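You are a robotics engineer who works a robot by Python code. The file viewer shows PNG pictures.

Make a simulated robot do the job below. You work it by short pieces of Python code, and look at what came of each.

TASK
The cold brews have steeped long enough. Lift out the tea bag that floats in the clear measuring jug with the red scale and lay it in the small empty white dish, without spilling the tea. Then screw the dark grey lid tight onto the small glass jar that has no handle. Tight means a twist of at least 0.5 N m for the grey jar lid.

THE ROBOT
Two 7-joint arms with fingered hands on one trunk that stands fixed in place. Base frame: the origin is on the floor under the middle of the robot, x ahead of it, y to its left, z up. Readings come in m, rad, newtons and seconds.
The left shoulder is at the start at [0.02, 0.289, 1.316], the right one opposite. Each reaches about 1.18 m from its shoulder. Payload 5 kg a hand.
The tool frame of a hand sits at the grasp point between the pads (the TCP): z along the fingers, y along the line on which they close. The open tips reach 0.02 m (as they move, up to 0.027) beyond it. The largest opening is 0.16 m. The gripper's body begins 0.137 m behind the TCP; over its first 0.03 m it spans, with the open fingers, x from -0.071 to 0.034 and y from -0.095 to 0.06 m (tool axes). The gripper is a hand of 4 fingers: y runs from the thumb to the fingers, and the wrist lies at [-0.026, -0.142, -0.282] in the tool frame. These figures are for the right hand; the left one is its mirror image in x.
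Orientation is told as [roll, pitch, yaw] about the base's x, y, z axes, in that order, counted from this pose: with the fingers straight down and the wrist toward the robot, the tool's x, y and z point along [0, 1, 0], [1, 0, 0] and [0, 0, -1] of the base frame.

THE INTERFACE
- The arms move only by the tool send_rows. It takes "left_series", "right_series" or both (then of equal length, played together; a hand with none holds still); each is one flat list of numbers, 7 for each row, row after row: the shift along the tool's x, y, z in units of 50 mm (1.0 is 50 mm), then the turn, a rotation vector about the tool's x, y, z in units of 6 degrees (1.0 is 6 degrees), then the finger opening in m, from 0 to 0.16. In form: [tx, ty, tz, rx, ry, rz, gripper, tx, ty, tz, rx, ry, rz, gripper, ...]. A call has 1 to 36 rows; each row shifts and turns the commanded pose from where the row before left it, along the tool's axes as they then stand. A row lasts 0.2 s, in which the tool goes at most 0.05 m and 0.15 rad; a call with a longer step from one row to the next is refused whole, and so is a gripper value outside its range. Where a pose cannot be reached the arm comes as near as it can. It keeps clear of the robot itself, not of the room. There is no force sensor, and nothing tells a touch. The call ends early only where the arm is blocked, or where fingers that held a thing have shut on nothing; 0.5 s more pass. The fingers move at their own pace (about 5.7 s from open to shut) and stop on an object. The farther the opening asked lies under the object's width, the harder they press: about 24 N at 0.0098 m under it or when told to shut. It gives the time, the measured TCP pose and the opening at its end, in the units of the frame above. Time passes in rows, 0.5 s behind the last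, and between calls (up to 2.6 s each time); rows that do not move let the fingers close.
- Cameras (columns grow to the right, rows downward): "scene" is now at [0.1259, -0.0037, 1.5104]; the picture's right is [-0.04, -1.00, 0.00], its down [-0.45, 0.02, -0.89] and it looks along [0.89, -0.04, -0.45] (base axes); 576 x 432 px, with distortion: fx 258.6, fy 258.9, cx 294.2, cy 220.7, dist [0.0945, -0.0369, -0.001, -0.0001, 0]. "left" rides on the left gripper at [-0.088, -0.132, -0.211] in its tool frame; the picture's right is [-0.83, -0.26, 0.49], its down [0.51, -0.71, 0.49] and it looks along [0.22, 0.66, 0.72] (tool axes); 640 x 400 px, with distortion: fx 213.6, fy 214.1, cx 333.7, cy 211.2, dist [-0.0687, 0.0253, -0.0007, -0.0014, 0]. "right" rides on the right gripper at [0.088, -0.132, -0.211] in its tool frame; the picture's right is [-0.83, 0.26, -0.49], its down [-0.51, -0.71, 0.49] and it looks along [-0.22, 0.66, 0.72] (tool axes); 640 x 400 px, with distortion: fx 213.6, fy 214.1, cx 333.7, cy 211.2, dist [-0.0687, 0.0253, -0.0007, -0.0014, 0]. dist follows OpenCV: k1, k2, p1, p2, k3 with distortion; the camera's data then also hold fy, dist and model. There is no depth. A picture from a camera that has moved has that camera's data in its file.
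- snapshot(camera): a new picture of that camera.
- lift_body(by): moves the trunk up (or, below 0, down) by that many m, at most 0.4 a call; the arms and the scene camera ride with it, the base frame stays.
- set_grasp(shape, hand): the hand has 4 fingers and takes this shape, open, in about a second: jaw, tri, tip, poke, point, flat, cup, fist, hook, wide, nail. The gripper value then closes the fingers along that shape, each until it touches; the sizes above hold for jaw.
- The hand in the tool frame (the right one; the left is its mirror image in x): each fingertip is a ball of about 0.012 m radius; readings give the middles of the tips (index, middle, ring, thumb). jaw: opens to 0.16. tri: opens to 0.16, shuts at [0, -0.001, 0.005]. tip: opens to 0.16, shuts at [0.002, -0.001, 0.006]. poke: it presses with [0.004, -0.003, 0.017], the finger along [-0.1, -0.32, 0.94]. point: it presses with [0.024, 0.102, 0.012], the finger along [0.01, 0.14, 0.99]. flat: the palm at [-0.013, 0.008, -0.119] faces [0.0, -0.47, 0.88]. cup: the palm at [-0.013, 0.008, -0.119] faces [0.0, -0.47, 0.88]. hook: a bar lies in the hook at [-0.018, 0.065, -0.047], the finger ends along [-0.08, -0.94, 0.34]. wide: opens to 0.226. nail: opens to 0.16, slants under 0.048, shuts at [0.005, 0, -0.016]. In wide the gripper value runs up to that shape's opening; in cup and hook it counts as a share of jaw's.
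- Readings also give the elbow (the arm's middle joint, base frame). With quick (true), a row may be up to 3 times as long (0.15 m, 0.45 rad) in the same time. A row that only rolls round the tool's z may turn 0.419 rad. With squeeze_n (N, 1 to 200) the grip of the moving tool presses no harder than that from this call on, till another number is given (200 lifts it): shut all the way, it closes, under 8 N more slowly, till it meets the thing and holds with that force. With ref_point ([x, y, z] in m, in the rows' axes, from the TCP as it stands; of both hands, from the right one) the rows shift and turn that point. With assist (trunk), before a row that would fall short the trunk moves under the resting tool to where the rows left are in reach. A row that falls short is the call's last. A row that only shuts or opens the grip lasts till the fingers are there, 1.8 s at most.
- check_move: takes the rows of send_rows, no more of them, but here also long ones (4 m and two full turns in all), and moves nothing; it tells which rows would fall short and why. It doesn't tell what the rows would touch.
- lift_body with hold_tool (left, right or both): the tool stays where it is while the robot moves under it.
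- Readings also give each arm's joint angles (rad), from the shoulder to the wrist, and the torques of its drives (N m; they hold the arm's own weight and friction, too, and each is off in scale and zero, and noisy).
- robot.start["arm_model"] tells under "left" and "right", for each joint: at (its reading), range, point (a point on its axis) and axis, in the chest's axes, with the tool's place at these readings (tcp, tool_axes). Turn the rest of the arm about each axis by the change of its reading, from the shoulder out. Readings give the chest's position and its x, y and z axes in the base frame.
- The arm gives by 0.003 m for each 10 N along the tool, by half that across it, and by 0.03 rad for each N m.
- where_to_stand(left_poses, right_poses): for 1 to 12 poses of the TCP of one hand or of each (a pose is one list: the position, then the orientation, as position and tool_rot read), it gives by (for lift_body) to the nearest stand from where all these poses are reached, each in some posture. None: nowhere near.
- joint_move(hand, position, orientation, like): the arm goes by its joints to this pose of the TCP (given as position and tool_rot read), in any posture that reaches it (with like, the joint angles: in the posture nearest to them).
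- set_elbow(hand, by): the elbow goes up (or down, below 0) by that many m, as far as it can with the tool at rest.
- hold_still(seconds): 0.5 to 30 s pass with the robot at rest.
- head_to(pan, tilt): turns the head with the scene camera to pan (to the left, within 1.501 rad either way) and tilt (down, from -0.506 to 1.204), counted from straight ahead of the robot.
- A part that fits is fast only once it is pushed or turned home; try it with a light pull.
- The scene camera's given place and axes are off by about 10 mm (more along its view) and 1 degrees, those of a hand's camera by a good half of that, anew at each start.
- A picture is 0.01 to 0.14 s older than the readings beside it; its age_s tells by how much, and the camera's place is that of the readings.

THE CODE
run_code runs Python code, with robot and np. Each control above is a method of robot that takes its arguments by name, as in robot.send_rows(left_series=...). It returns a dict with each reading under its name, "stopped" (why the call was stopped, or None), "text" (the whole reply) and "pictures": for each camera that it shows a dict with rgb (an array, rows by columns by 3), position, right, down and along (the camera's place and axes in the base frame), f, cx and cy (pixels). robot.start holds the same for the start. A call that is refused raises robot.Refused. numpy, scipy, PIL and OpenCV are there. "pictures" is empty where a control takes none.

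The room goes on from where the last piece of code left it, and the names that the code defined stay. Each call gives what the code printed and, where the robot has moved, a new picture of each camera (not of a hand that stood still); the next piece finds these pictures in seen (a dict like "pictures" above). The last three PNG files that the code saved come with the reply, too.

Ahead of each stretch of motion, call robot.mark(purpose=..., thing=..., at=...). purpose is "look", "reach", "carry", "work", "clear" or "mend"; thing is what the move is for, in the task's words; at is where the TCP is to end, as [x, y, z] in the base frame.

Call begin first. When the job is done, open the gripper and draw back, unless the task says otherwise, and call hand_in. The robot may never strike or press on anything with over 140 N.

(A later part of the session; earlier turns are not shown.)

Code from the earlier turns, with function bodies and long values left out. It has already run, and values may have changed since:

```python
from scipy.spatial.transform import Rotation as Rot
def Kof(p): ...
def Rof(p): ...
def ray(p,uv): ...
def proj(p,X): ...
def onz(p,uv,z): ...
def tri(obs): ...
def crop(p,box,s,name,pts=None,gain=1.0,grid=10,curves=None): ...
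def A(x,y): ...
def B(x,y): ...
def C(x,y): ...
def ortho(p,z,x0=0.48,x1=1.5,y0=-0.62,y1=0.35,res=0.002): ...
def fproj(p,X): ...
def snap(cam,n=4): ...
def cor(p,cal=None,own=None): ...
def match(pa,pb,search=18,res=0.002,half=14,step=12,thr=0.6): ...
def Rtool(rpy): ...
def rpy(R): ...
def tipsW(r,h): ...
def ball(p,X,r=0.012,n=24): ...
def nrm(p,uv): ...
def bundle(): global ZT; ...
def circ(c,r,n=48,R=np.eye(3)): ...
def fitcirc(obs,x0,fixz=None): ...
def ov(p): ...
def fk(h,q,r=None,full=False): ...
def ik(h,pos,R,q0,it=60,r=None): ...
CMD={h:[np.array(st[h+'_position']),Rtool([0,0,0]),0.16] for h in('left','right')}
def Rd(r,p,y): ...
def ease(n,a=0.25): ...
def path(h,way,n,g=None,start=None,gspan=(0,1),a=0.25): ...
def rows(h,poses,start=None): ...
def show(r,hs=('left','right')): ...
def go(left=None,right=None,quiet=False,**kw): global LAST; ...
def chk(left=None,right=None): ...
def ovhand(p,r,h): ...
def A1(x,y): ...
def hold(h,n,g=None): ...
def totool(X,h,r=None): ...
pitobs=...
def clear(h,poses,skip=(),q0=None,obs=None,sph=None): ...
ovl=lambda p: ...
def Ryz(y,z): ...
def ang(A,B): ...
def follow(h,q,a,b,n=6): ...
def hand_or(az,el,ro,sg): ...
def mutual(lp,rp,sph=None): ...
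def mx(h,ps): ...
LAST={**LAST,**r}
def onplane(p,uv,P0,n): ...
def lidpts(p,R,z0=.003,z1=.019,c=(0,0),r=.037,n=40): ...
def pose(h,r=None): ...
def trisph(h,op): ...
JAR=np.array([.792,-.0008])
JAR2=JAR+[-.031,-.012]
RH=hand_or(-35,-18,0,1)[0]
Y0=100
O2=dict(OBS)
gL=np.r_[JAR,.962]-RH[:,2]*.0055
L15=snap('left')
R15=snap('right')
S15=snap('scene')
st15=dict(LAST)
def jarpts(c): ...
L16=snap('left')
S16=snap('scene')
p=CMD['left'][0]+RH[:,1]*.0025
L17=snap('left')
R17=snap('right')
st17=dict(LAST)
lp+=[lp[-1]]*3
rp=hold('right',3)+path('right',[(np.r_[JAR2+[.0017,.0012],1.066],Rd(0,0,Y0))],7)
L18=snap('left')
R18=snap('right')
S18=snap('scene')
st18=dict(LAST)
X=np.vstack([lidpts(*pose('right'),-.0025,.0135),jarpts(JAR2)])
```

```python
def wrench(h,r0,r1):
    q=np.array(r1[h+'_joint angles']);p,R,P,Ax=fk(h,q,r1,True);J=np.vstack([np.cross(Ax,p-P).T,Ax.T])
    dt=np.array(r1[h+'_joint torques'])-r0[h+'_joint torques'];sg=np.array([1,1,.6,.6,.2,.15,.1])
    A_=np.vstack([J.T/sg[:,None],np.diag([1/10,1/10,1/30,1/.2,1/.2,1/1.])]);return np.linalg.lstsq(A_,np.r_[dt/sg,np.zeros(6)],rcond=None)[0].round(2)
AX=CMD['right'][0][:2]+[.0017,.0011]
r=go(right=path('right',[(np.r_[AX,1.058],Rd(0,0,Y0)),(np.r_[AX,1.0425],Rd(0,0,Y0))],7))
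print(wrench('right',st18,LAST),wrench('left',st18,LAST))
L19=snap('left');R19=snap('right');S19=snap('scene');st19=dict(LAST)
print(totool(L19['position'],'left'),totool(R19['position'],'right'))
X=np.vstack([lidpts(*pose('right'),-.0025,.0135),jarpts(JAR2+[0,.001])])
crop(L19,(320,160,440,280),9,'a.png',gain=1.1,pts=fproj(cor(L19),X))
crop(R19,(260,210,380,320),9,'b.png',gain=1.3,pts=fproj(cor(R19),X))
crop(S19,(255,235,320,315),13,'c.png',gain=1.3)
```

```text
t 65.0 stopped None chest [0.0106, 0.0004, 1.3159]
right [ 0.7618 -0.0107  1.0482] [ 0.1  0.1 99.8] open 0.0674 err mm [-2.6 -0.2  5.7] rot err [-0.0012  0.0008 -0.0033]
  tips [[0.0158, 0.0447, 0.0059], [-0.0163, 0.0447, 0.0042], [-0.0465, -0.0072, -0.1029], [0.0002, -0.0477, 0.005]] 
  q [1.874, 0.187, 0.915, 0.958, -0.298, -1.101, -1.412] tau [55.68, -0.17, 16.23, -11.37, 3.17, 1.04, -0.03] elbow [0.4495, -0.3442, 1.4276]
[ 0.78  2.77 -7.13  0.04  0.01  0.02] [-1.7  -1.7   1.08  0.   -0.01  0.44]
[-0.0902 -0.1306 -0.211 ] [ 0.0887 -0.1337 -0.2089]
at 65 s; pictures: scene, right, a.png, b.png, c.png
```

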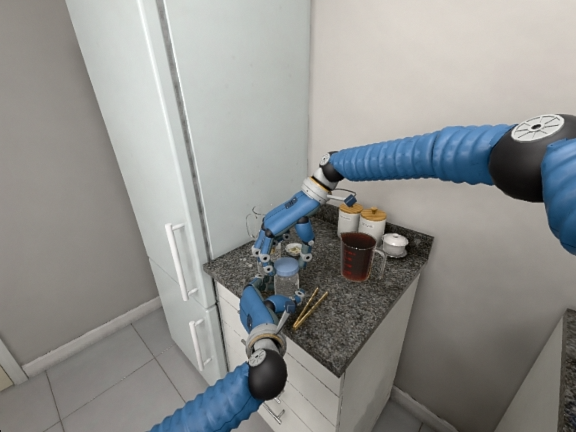

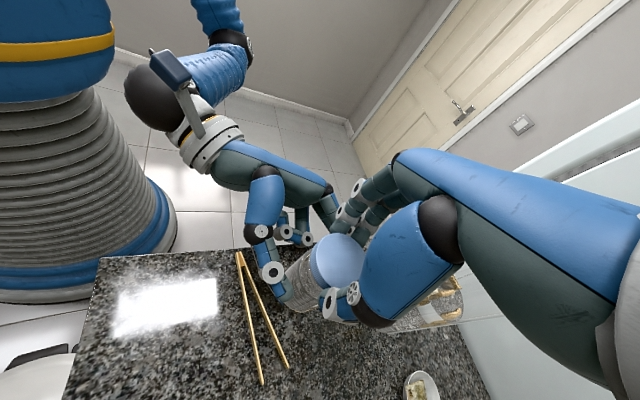

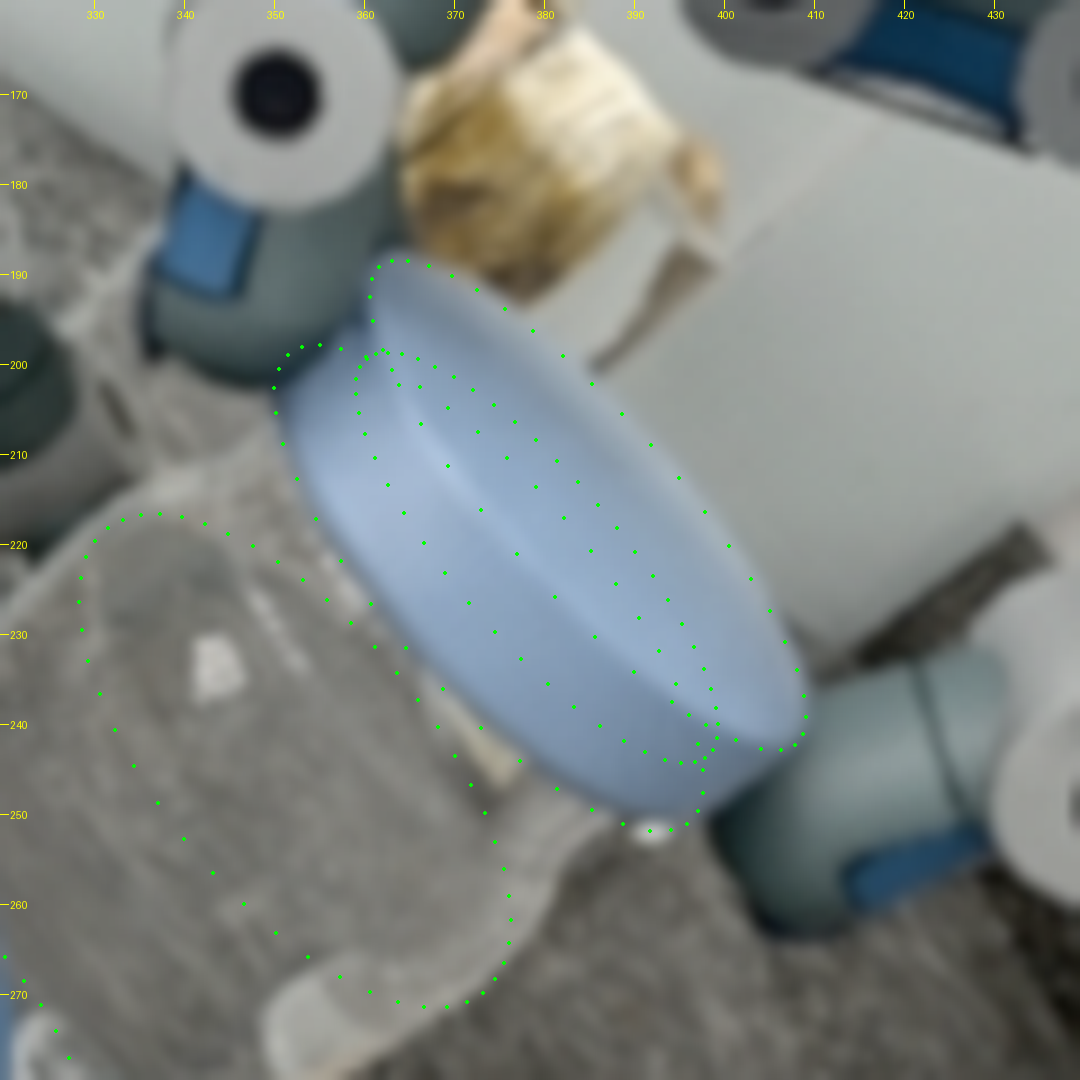

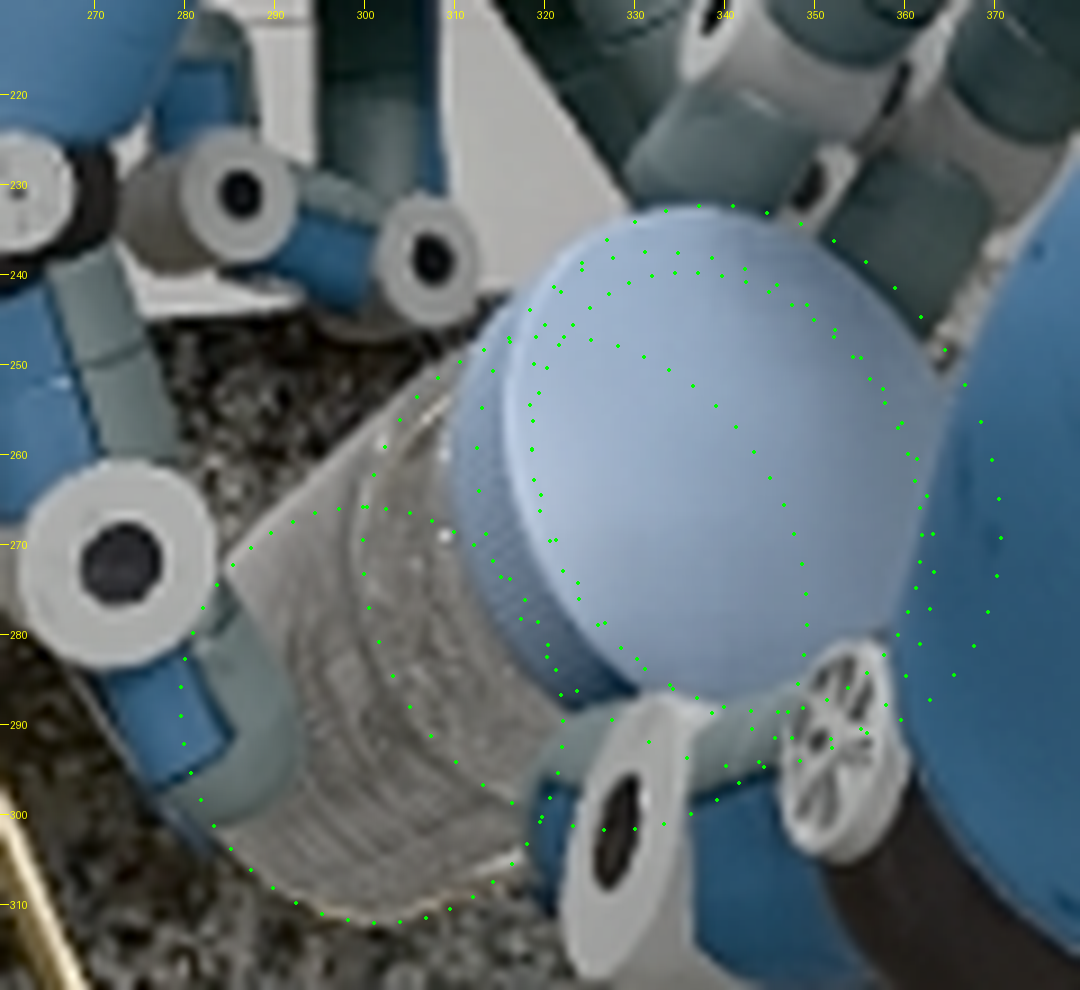

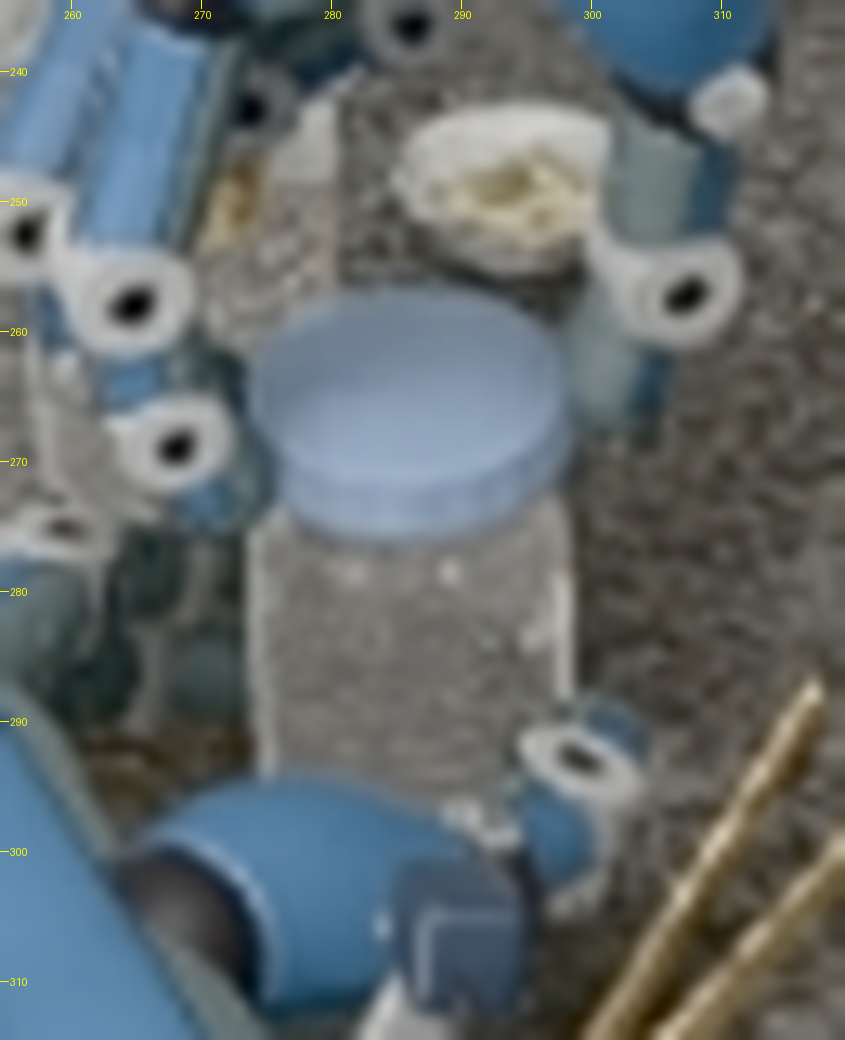

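```python
for a,b in(((450.7,115),(255.7,229.8)),((475,124),(264.2,234.7)),((441,165.3),(267.7,246.8))):
    X_,e=tri([(cor(L15),a),(cor(S15),b)]);print(totool(X_,'right',st15),e)
pit=fitcirc(pitobs,[.93,0.03,1.15,.05]);print(pit,np.hypot(*(pit[0][:2]-JAR2))-pit[0][3])
def stroke(y0,y1,z0,z1,n,g,a=.15,xy=None):
    xy0=CMD['right'][0][:2];xy=xy0 if xy is None else np.array(xy)
    return [(np.r_[xy0+(xy-xy0)*t,z0+(z1-z0)*t],Rd(0,0,y0+(y1-y0)*t),g) for t in ease(n,a)]
s1=stroke(100,-80,1.0425,1.0405,26,.058);print(mx('right',s1));clear('right',s1,obs=O2);chk(right=s1)
```

```text
[-0.0009  0.0837 -0.0549] [0.0003, 0.0003]
[ 0.0333  0.065  -0.0563] [0.0002, 0.0002]
[ 0.0308  0.0574 -0.0166] [0.0, 0.0]
(array([0.9237, 0.0504, 1.1588, 0.0446]), np.float64(0.003153290725302009)) 0.12988558048637483
(np.float64(8.633447011230366e-05), np.float64(0.13561386852811655))
{'pitcher': (0.025, 9, 21), 'pspout': (0.036, 10, 21)} [ 2.02 -0.38  0.47  0.89 -0.86 -1.49  2.22]
every row is in reach
right fingertips at the last pose, as now bent (base frame): [[0.786, -0.052, 1.036], [0.754, -0.057, 1.037], [0.716, -0.011, 1.145], [0.754, 0.037, 1.037]]
at 65 s; pictures: scene
```

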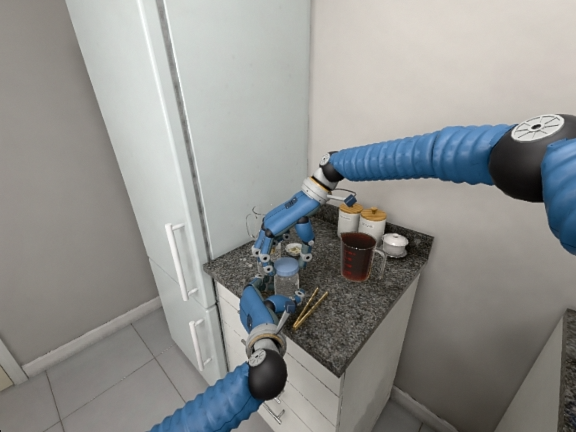

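```python
robot.mark(purpose='work',thing='dark grey lid, screw on',at=[*JAR2,1.044])
r=go(right=s1);show(LAST,['left'])
print([l for l in r['text'].split('\n') if 'allow' in l],wrench('left',st18,LAST))
L20=snap('left');R20=snap('right');S20=snap('scene');st20=dict(LAST)
print(totool(L20['position'],'left'),totool(R20['position'],'right'))
X19=np.vstack([lidpts(*pose('right',st19),-.0025,.0135),jarpts(JAR2+[0,.001])[48:]])
crop(L20,(320,160,440,280),9,'a.png',gain=1.1,pts=fproj(cor(L19),X19))
crop(R20,(260,210,380,320),9,'b.png',gain=1.3)
crop(S20,(255,235,320,315),13,'c.png',gain=1.3)
```

```text
t 71.3 stopped None chest [0.0103, 0.0012, 1.3157]
right [ 0.7615 -0.01    1.0441] [ -0.1  -0.4 -80. ] open 0.0674 err mm [-2.9  0.5  3.6] rot err [-0.0072  0.0008  0.0003]
  tips [[0.0156, 0.0452, 0.0066], [-0.0156, 0.0444, 0.0058], [-0.0465, -0.0072, -0.1029], [-0.0003, -0.048, 0.0038]] 
  q [2.04, -0.342, 0.564, 0.942, -0.942, -1.52, 2.262] tau [51.4, 9.57, 3.85, -17.39, -2.66, -0.87, 0.2] elbow [0.403, -0.1188, 1.4796]
t 71.3 stopped None chest [0.0103, 0.0012, 1.3157]
left [ 0.757  -0.0061  0.9644] [-72.    0.3  54.9] open 0.0685 err mm [-2.9 -0.3  1.7] rot err [-0.0043  0.0026 -0.0019]
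  tips [[-0.0159, 0.0461, 0.0063], [0.0154, 0.0454, 0.006], [0.0452, -0.0075, -0.1033], [0.0, -0.0501, 0.0053]] 
  q [0.494, 0.284, 2.138, 1.862, -0.614, 1.267, -0.59] tau [25.73, -9.27, 10.7, 28.62, -4.56, -1.67, -0.52] elbow [0.2417, 0.3851, 0.9416]
["right joints allow a turn about the tool's z of: [0.349, -3.491]"] [-3.86  2.17  1.48 -0.04  0.08 -0.32]
[-0.0875 -0.1311 -0.2108] [ 0.087  -0.1306 -0.2113]
at 71 s; pictures: scene, right, a.png, b.png, c.png
```

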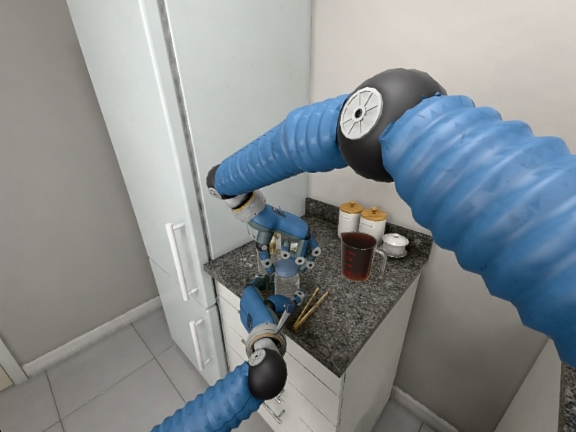

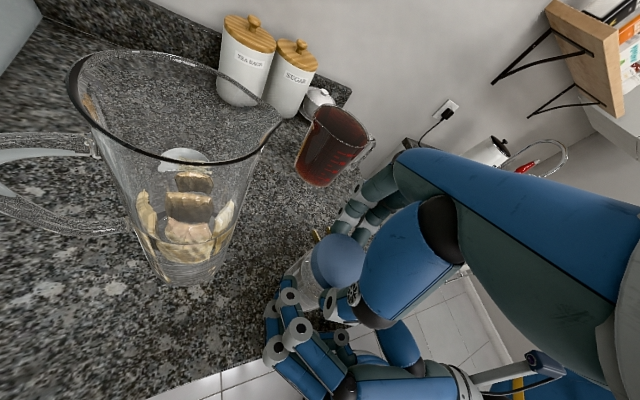

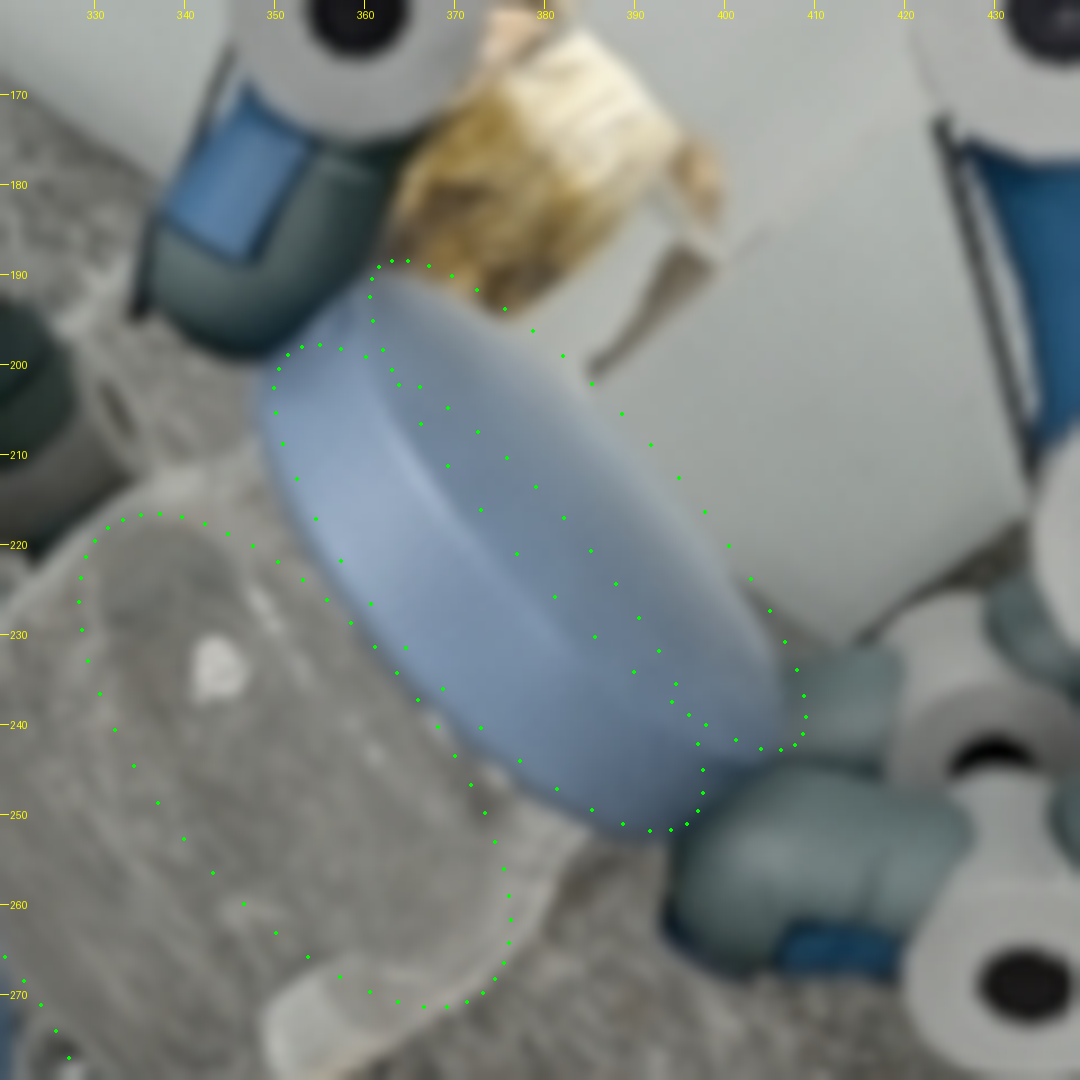

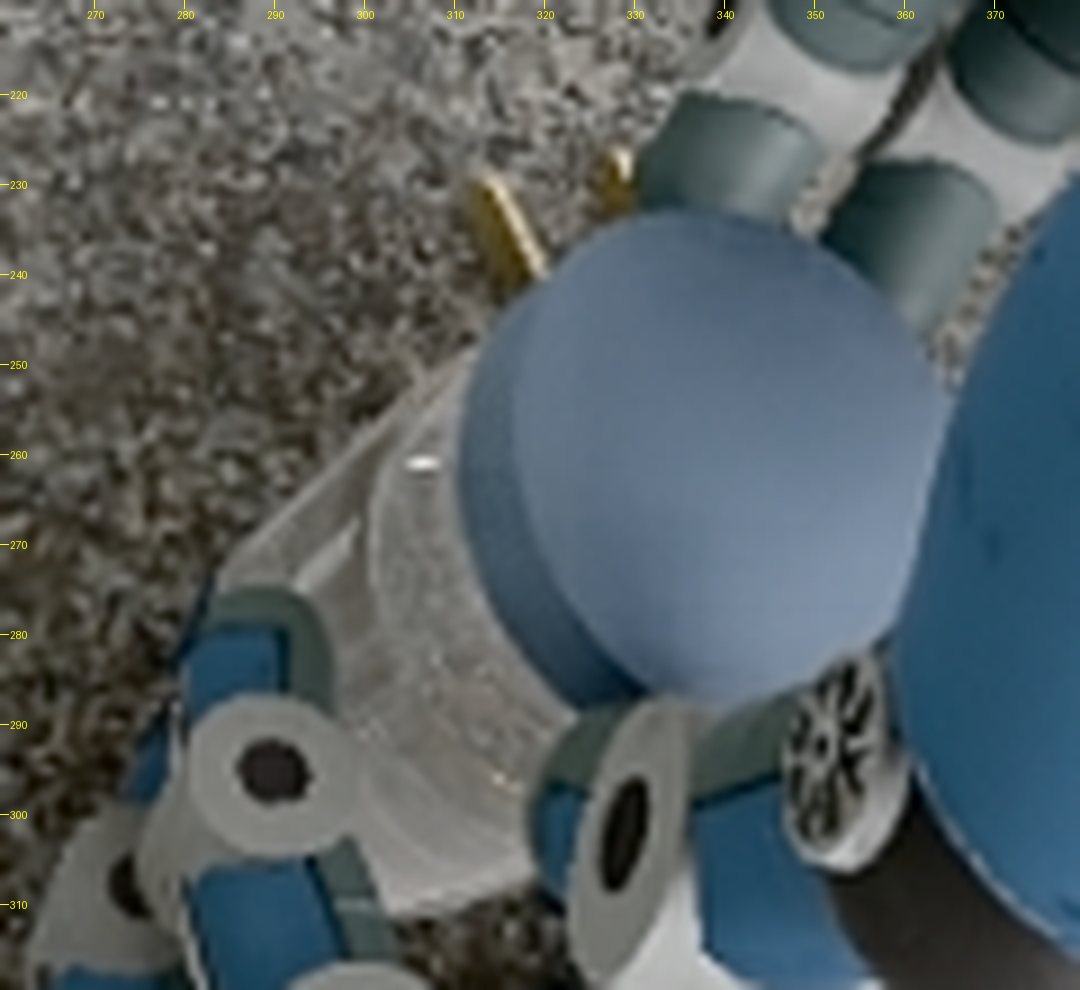

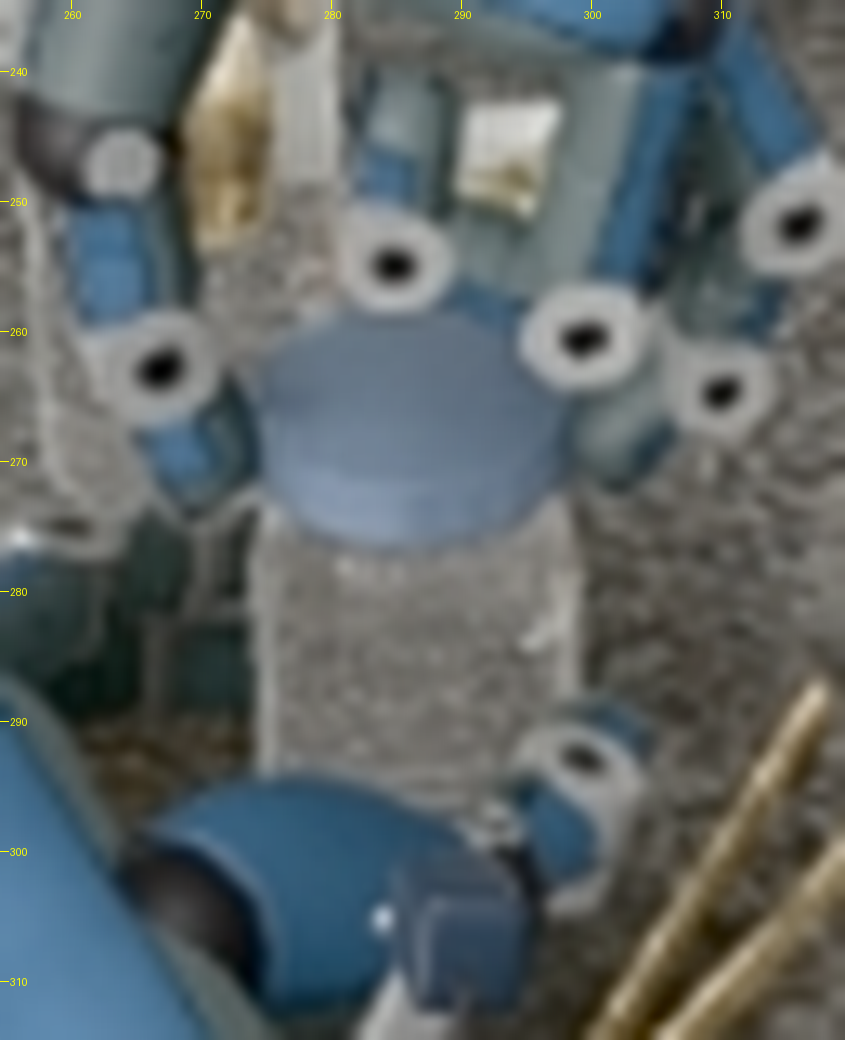

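```python
robot.mark(purpose='work',thing='dark grey lid, new grip for the next half turn',at=[*JAR2,1.045])
p,R,_=CMD['right']
ps=[(p,R,.089),(np.r_[p[:2],1.043],Rd(0,0,-78),.089)]
CMDs=list(CMD['right']);ps+=stroke(-78,100,1.043,1.043,19,.089,a=.18)
a=np.array(rows('right',ps)).reshape(-1,7);a[np.abs(a)<1e-9]=0;print(a[:4],mx('right',ps))
_rows=rows
def rows(h,poses,start=None):
    a=np.array(_rows(h,poses,start));a[np.abs(a)<1e-9]=0;return [float(x) for x in a]
r=go(right=ps);st21=dict(LAST)
L21=snap('left');R21=snap('right')
print(totool(R21['position'],'right'))
crop(L21,(320,160,440,280),9,'a.png',gain=1.1,pts=fproj(cor(L19),X19))
crop(R21,(260,210,380,320),9,'b.png',gain=1.3)
```

```text
[[ 0.      0.      0.      0.      0.      0.      0.089 ]
 [ 0.      0.     -0.05    0.      0.     -0.3333  0.089 ]
 [ 0.      0.      0.      0.      0.     -0.4053  0.089 ]
 [ 0.      0.      0.      0.      0.     -1.132   0.089 ]] (np.float64(0.0024999999999999467), np.float64(0.1881178377878992))
t 77.1 stopped None chest [0.0111, -0.0007, 1.3161]
right [ 0.762  -0.0107  1.0449] [  0.2  -0.1 100.2] open 0.0885 err mm [-2.4 -0.2  1.9] rot err [0.0014 0.0033 0.0027]
  tips [[0.0155, 0.0558, 0.0062], [-0.0149, 0.0563, 0.0055], [-0.0451, -0.0113, -0.0867], [0.0006, -0.0584, 0.0043]] 
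  q [1.66, 0.274, 1.421, 0.956, -0.833, -1.232, -1.197] tau [61.12, -1.44, 21.01, -4.47, 3.48, 1.2, 0.23] elbow [0.4581, -0.3767, 1.3501]
[ 0.0891 -0.1323 -0.2097]
at 77 s; pictures: scene, right, a.png, b.png
```

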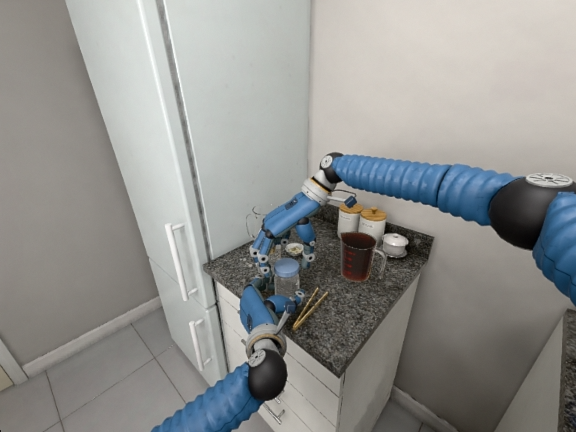

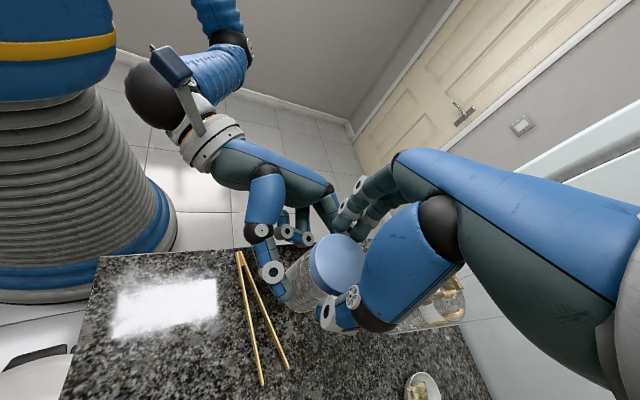

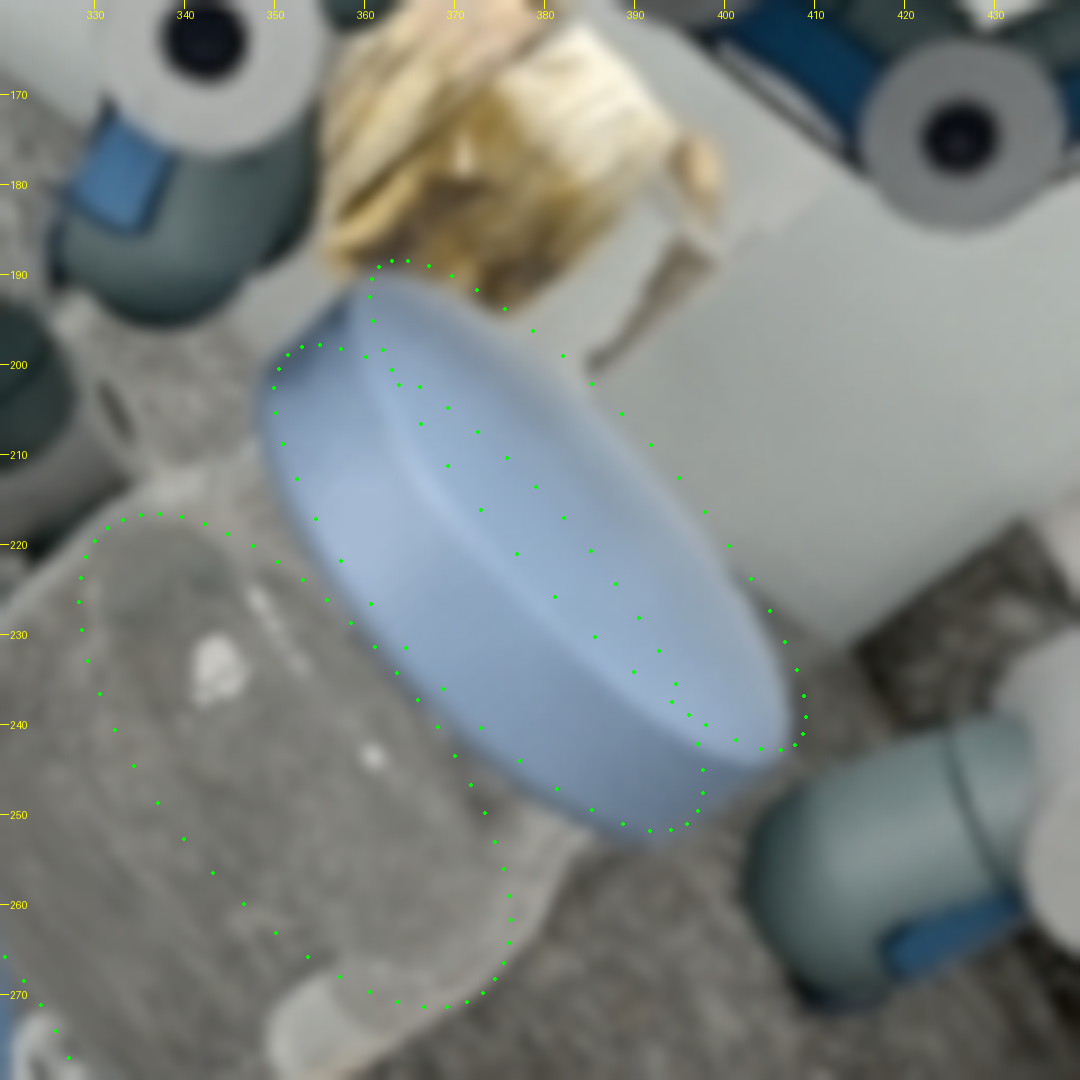

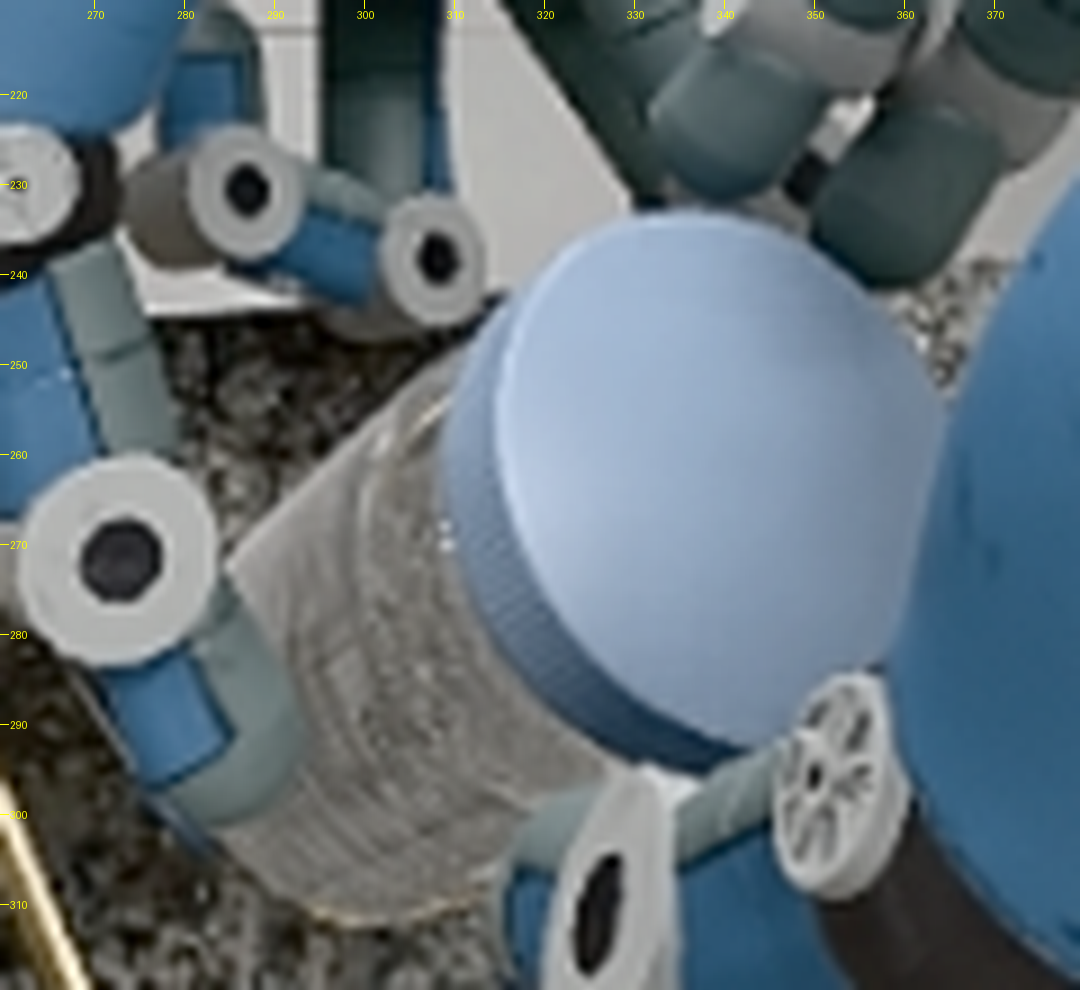

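```python
robot.mark(purpose='work',thing='dark grey lid, screw tight',at=[*JAR2,1.042])
p=CMD['right'][0]+[-.001,0,-.0008]
CMD_=CMD['right'];CMD['right']=[p,CMD_[1],.055];s2=stroke(100,10,p[2],1.0402,14,.055,a=.18);CMD['right']=CMD_
r=go(right=[(p,Rd(0,0,100),.055),(p,Rd(0,0,100),.055),(p,Rd(0,0,100),.055),(p,Rd(0,0,100),.055),(p,Rd(0,0,100),.055)]+s2,squeeze_n=18)
show(LAST,['left']);print(wrench('left',st21,LAST),st21['left_joint torques'],st21['left_tool_rot'])
L22=snap('left');R22=snap('right');st22=dict(LAST)
crop(L22,(320,160,440,280),8,'a.png',gain=1.1,pts=fproj(cor(L19),X19))
crop(R22,(260,210,380,320),8,'b.png',gain=1.3)
```

```text
t 81.4 stopped None chest [0.0106, 0.0006, 1.3161]
right [ 0.7613 -0.0119  1.0431] [0.2 0.  9.9] open 0.0658 err mm [-2.1 -1.4  2.9] rot err [ 0.003   0.0005 -0.0015]
  tips [[0.0148, 0.044, 0.0068], [-0.0158, 0.0436, 0.0065], [-0.0449, -0.006, -0.1026], [-0.0006, -0.0474, 0.0056]] 
  q [2.258, 0.07, 0.613, 1.641, -1.592, -0.508, 1.421] tau [51.24, 5.19, 13.22, -17.55, -1.56, 1.22, 0.21] elbow [0.3836, -0.2983, 1.5778]
t 81.4 stopped None chest [0.0106, 0.0006, 1.3161]
left [ 0.7582 -0.0085  0.9634] [-72.    0.3  54.9] open 0.068 err mm [-1.7 -2.7  0.7] rot err [-0.0043  0.0026 -0.0009]
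  tips [[-0.015, 0.0459, 0.0061], [0.0151, 0.0461, 0.0056], [0.0452, -0.0075, -0.1033], [0.0, -0.0501, 0.0053]] 
  q [0.494, 0.284, 2.138, 1.862, -0.613, 1.267, -0.588] tau [26.17, -9.08, 11.43, 28.25, -4.71, -1.73, -0.56] elbow [0.2426, 0.3878, 0.9398]
[-2.39 -0.04  0.33  0.01  0.02 -0.11] [26.8, -8.5, 12.16, 27.39, -4.86, -1.56, -0.5] [-1.256, 0.005, 0.96]
at 81 s; pictures: scene, right, a.png, b.png
```

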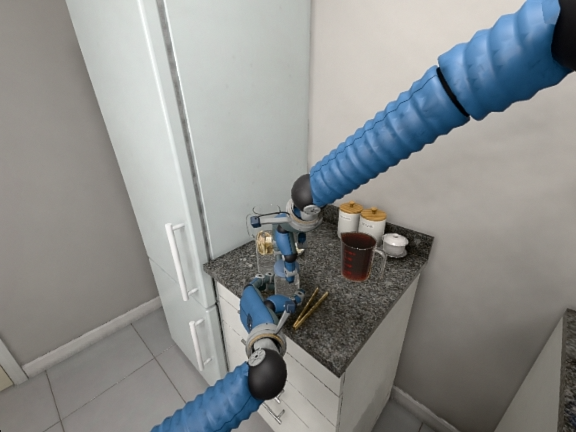

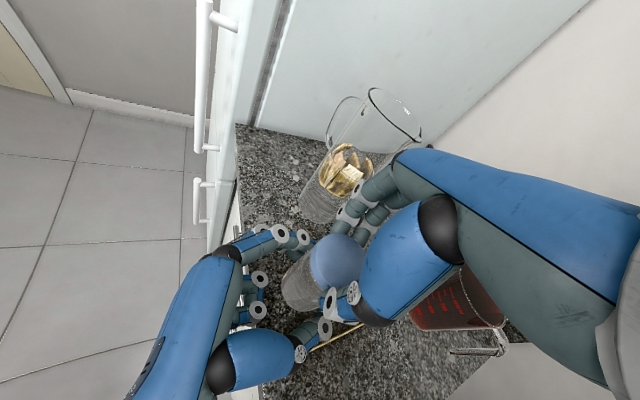

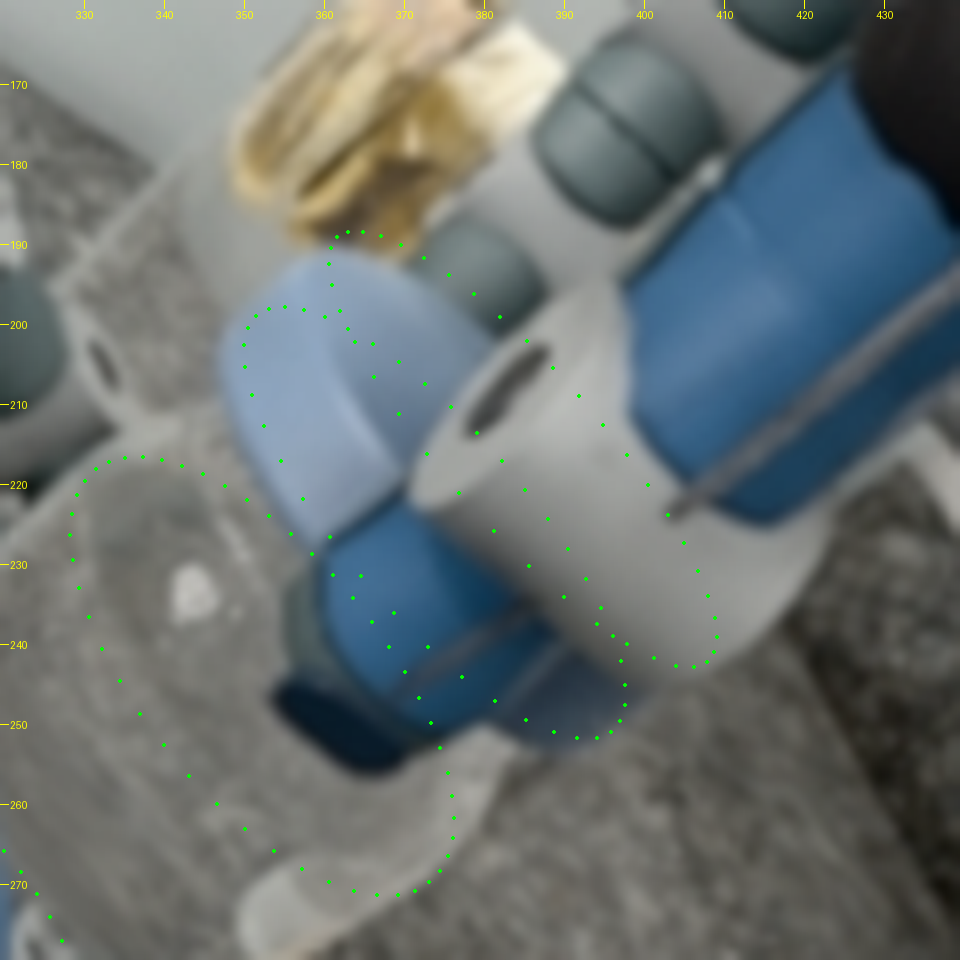

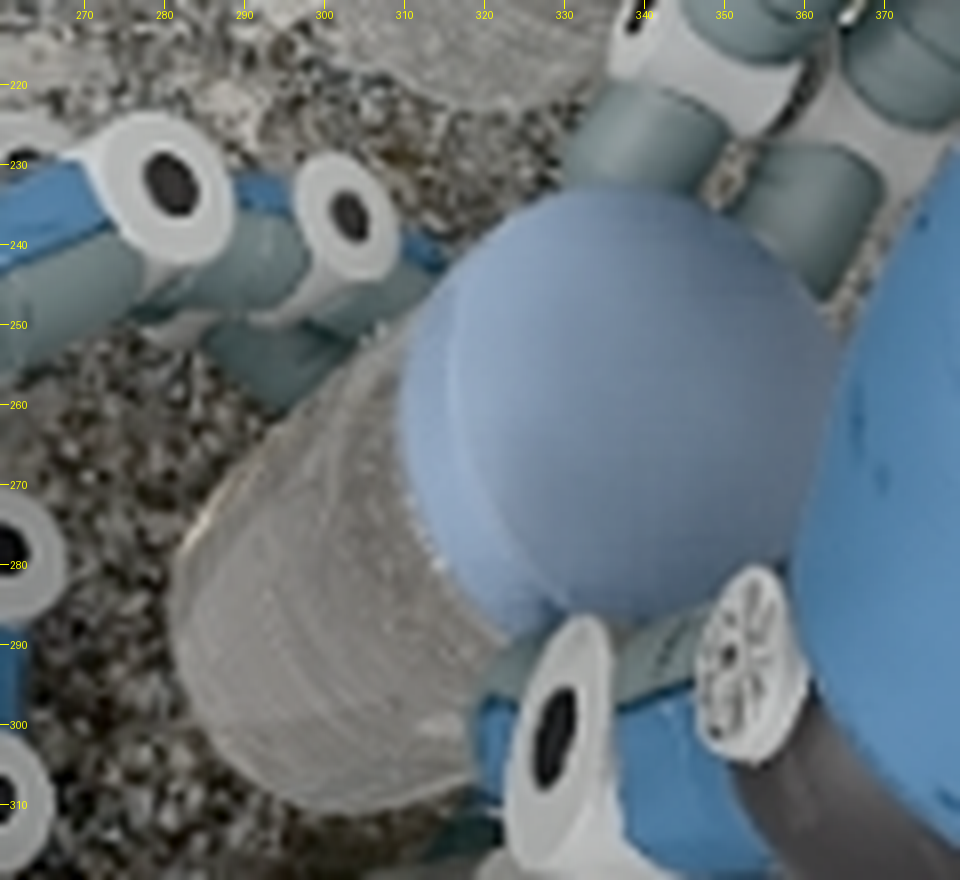

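```python
def yawerr(h): return Rot.from_matrix(Rtool(LAST[h+'_tool_rot'])@CMD[h][1].T).as_rotvec()[2]
def rep():
    print('yaw',round(np.rad2deg(rpy(CMD['right'][1])[2]),1),'errR',round(yawerr('right'),4),'errL',round(yawerr('left'),4),'pos',LAST['right_position'],'tauR',LAST['right_joint torques'],'tauL',LAST['left_joint torques'])
    print('   tipsR',[LAST['right_fingertips'][i] for i in(0,1,3)],'tipsL',[LAST['left_fingertips'][i] for i in(0,1,3)],'wL',wrench('left',st21,LAST),'qL',LAST['left_joint angles'])
Y=10;LOG=[]
while Y>-80:
    z=CMD['right'][0][2]
    r=go(right=stroke(Y,Y-30,z,z-.0003,5,.055,a=.25),quiet=True);Y-=30;rep();LOG.append(dict(LAST))
    if r['stopped'] or yawerr('right')>.007 or yawerr('left')<-.007 or abs(LAST['right_fingertips'][3][0])>.0025:break
L23=snap('left');R23=snap('right')
crop(L23,(320,160,440,280),8,'a.png',gain=1.1,pts=fproj(cor(L19),X19))
crop(R23,(260,210,380,320),8,'b.png',gain=1.3)
```

```text
yaw -20.0 errR 0.0051 errL -0.0009 pos [0.7603, -0.0099, 1.0422] tauR [48.07, 8.76, 8.28, -16.4, -1.97, 0.06, 0.36] tauL [25.96, -9.16, 11.75, 28.2, -4.75, -1.7, -0.47]
   tipsR [[0.0148, 0.044, 0.0068], [-0.0164, 0.0451, 0.0062], [-0.0006, -0.0474, 0.0056]] tipsL [[-0.015, 0.0459, 0.0061], [0.0151, 0.0461, 0.0056], [0.0, -0.0501, 0.0053]] wL [-2.06 -0.11  0.39 -0.04  0.02 -0.02] qL [0.494, 0.284, 2.138, 1.862, -0.613, 1.267, -0.588]
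yaw -50.0 errR 0.0067 errL -0.0009 pos [0.7603, -0.0113, 1.0413] tauR [50.9, 10.44, 6.35, -17.62, -2.67, -0.76, 0.25] tauL [25.69, -8.9, 11.17, 27.39, -4.74, -1.68, -0.51]
   tipsR [[0.0148, 0.044, 0.0068], [-0.0164, 0.0451, 0.0062], [-0.0006, -0.0474, 0.0056]] tipsL [[-0.015, 0.0459, 0.0061], [0.0151, 0.0461, 0.0056], [0.0, -0.0501, 0.0053]] wL [-1.23 -0.76 -0.49 -0.   -0.06  0.11] qL [0.496, 0.284, 2.138, 1.864, -0.611, 1.267, -0.588]
yaw -80.0 errR 0.0233 errL -0.0189 pos [0.7612, -0.0087, 1.0408] tauR [54.0, 9.09, 6.57, -16.12, -2.12, -2.04, 0.53] tauL [26.22, -8.0, 11.74, 26.78, -4.69, -1.3, -0.41]
   tipsR [[0.0156, 0.0452, 0.0059], [-0.0147, 0.0466, 0.0063], [-0.0041, -0.0473, 0.0043]] tipsL [[-0.0159, 0.0459, 0.0064], [0.015, 0.0464, 0.0057], [0.0012, -0.0485, 0.0041]] wL [-0.07 -0.2  -0.95 -0.06 -0.02  0.25] qL [0.496, 0.295, 2.138, 1.871, -0.597, 1.251, -0.593]
at 86 s; pictures: scene, right, a.png, b.png
```

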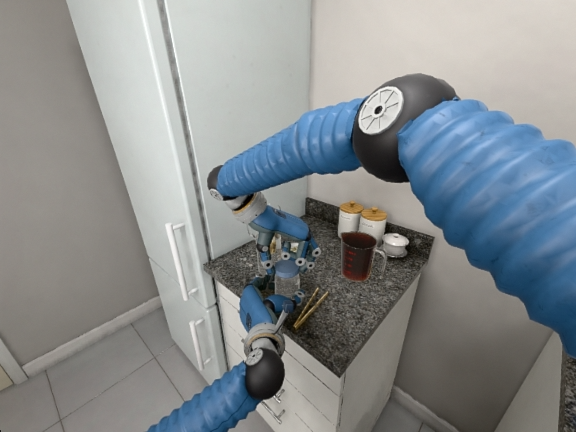

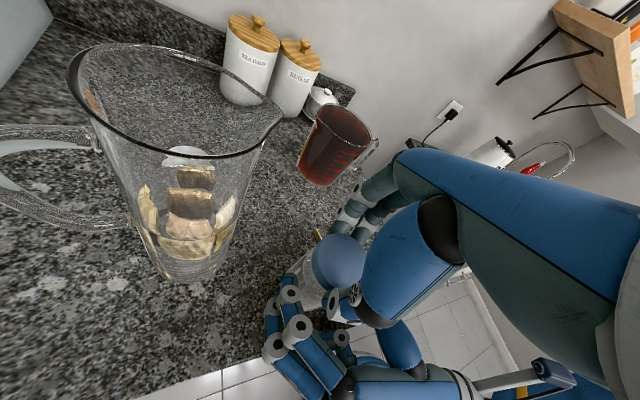

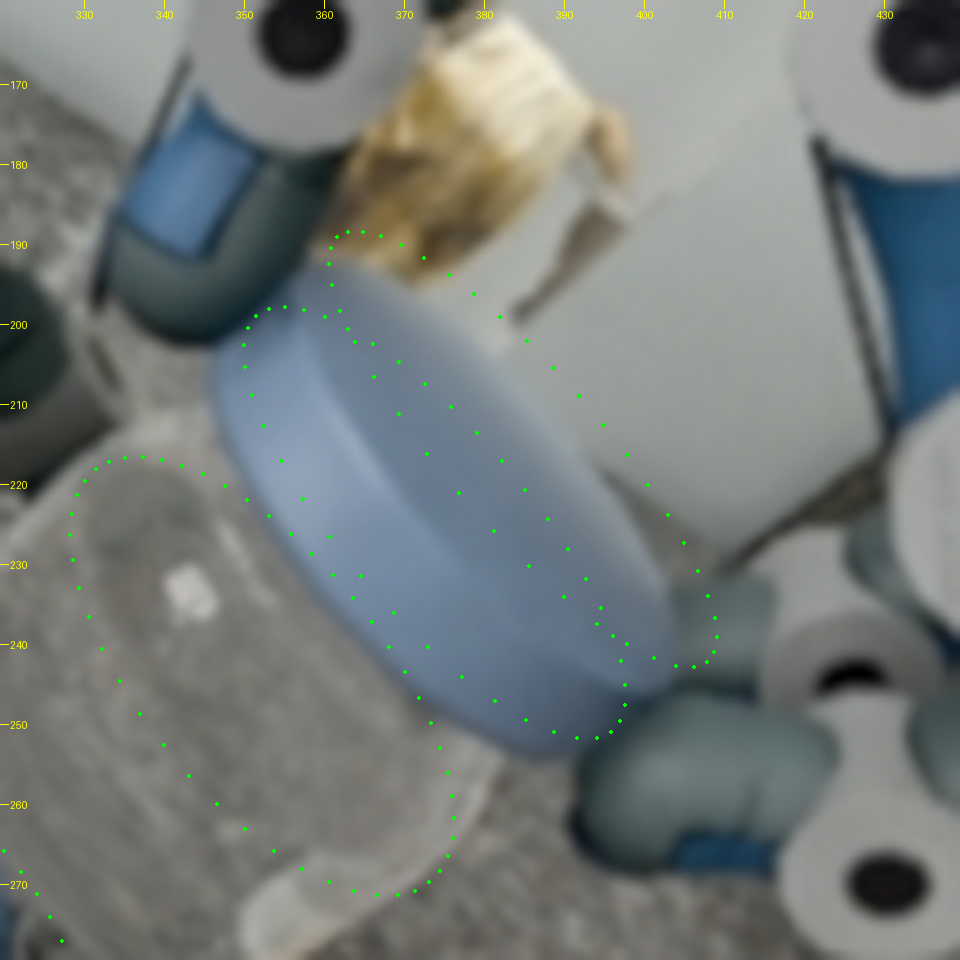

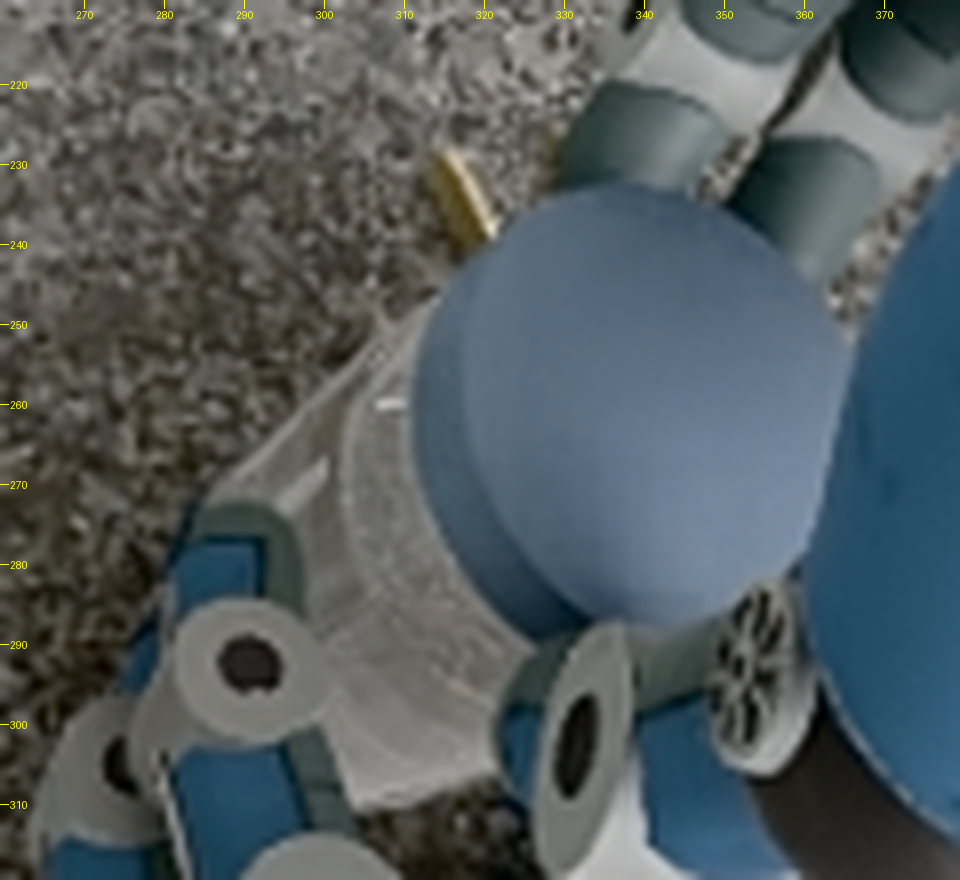

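```python
print([l for l in r['text'].split('\n') if 'allow' in l],LAST['right_joint angles'],st20['right_joint angles'])
print(wrench('right',st20,LAST),wrench('left',LOG[1],LAST))
for h in('left','right'):print(fk(h,LAST[h+'_joint angles'],None,True)[3][:,2])
s3=stroke(-80,-92,CMD['right'][0][2],CMD['right'][0][2]-.0001,4,.055,a=.3);clear('right',s3,obs=O2);print(mutual(hold('left',4),s3));print(robot.check_move(right_series=rows('right',s3))['text'])
```

```text
["right joints allow a turn about the tool's z of: [0.349, -3.491]"] [2.018, -0.288, 0.668, 0.974, -1.061, -1.545, 2.3] [2.04, -0.342, 0.564, 0.942, -0.942, -1.52, 2.262]
[-4.83  1.52  4.95 -0.1  -0.18 -0.49] [ 1.15  0.56 -0.46 -0.06  0.04  0.14]
[ 0.0008  0.4752  0.8422 -0.5378 -0.2873  0.8904  0.245 ]
[ 0.0008 -0.9021  0.4137  0.4618 -0.4165  0.4581 -0.7958]
{} [ 1.88 -0.35  0.63  0.67 -0.99 -1.72  2.34]
[0.027 0.026 0.026 0.026]
every row is in reach
right fingertips at the last pose, as now bent (base frame): [[0.776, -0.056, 1.035], [0.745, -0.056, 1.035], [0.717, -0.003, 1.144], [0.759, 0.037, 1.037]]
at 86 s; pictures: scene
```

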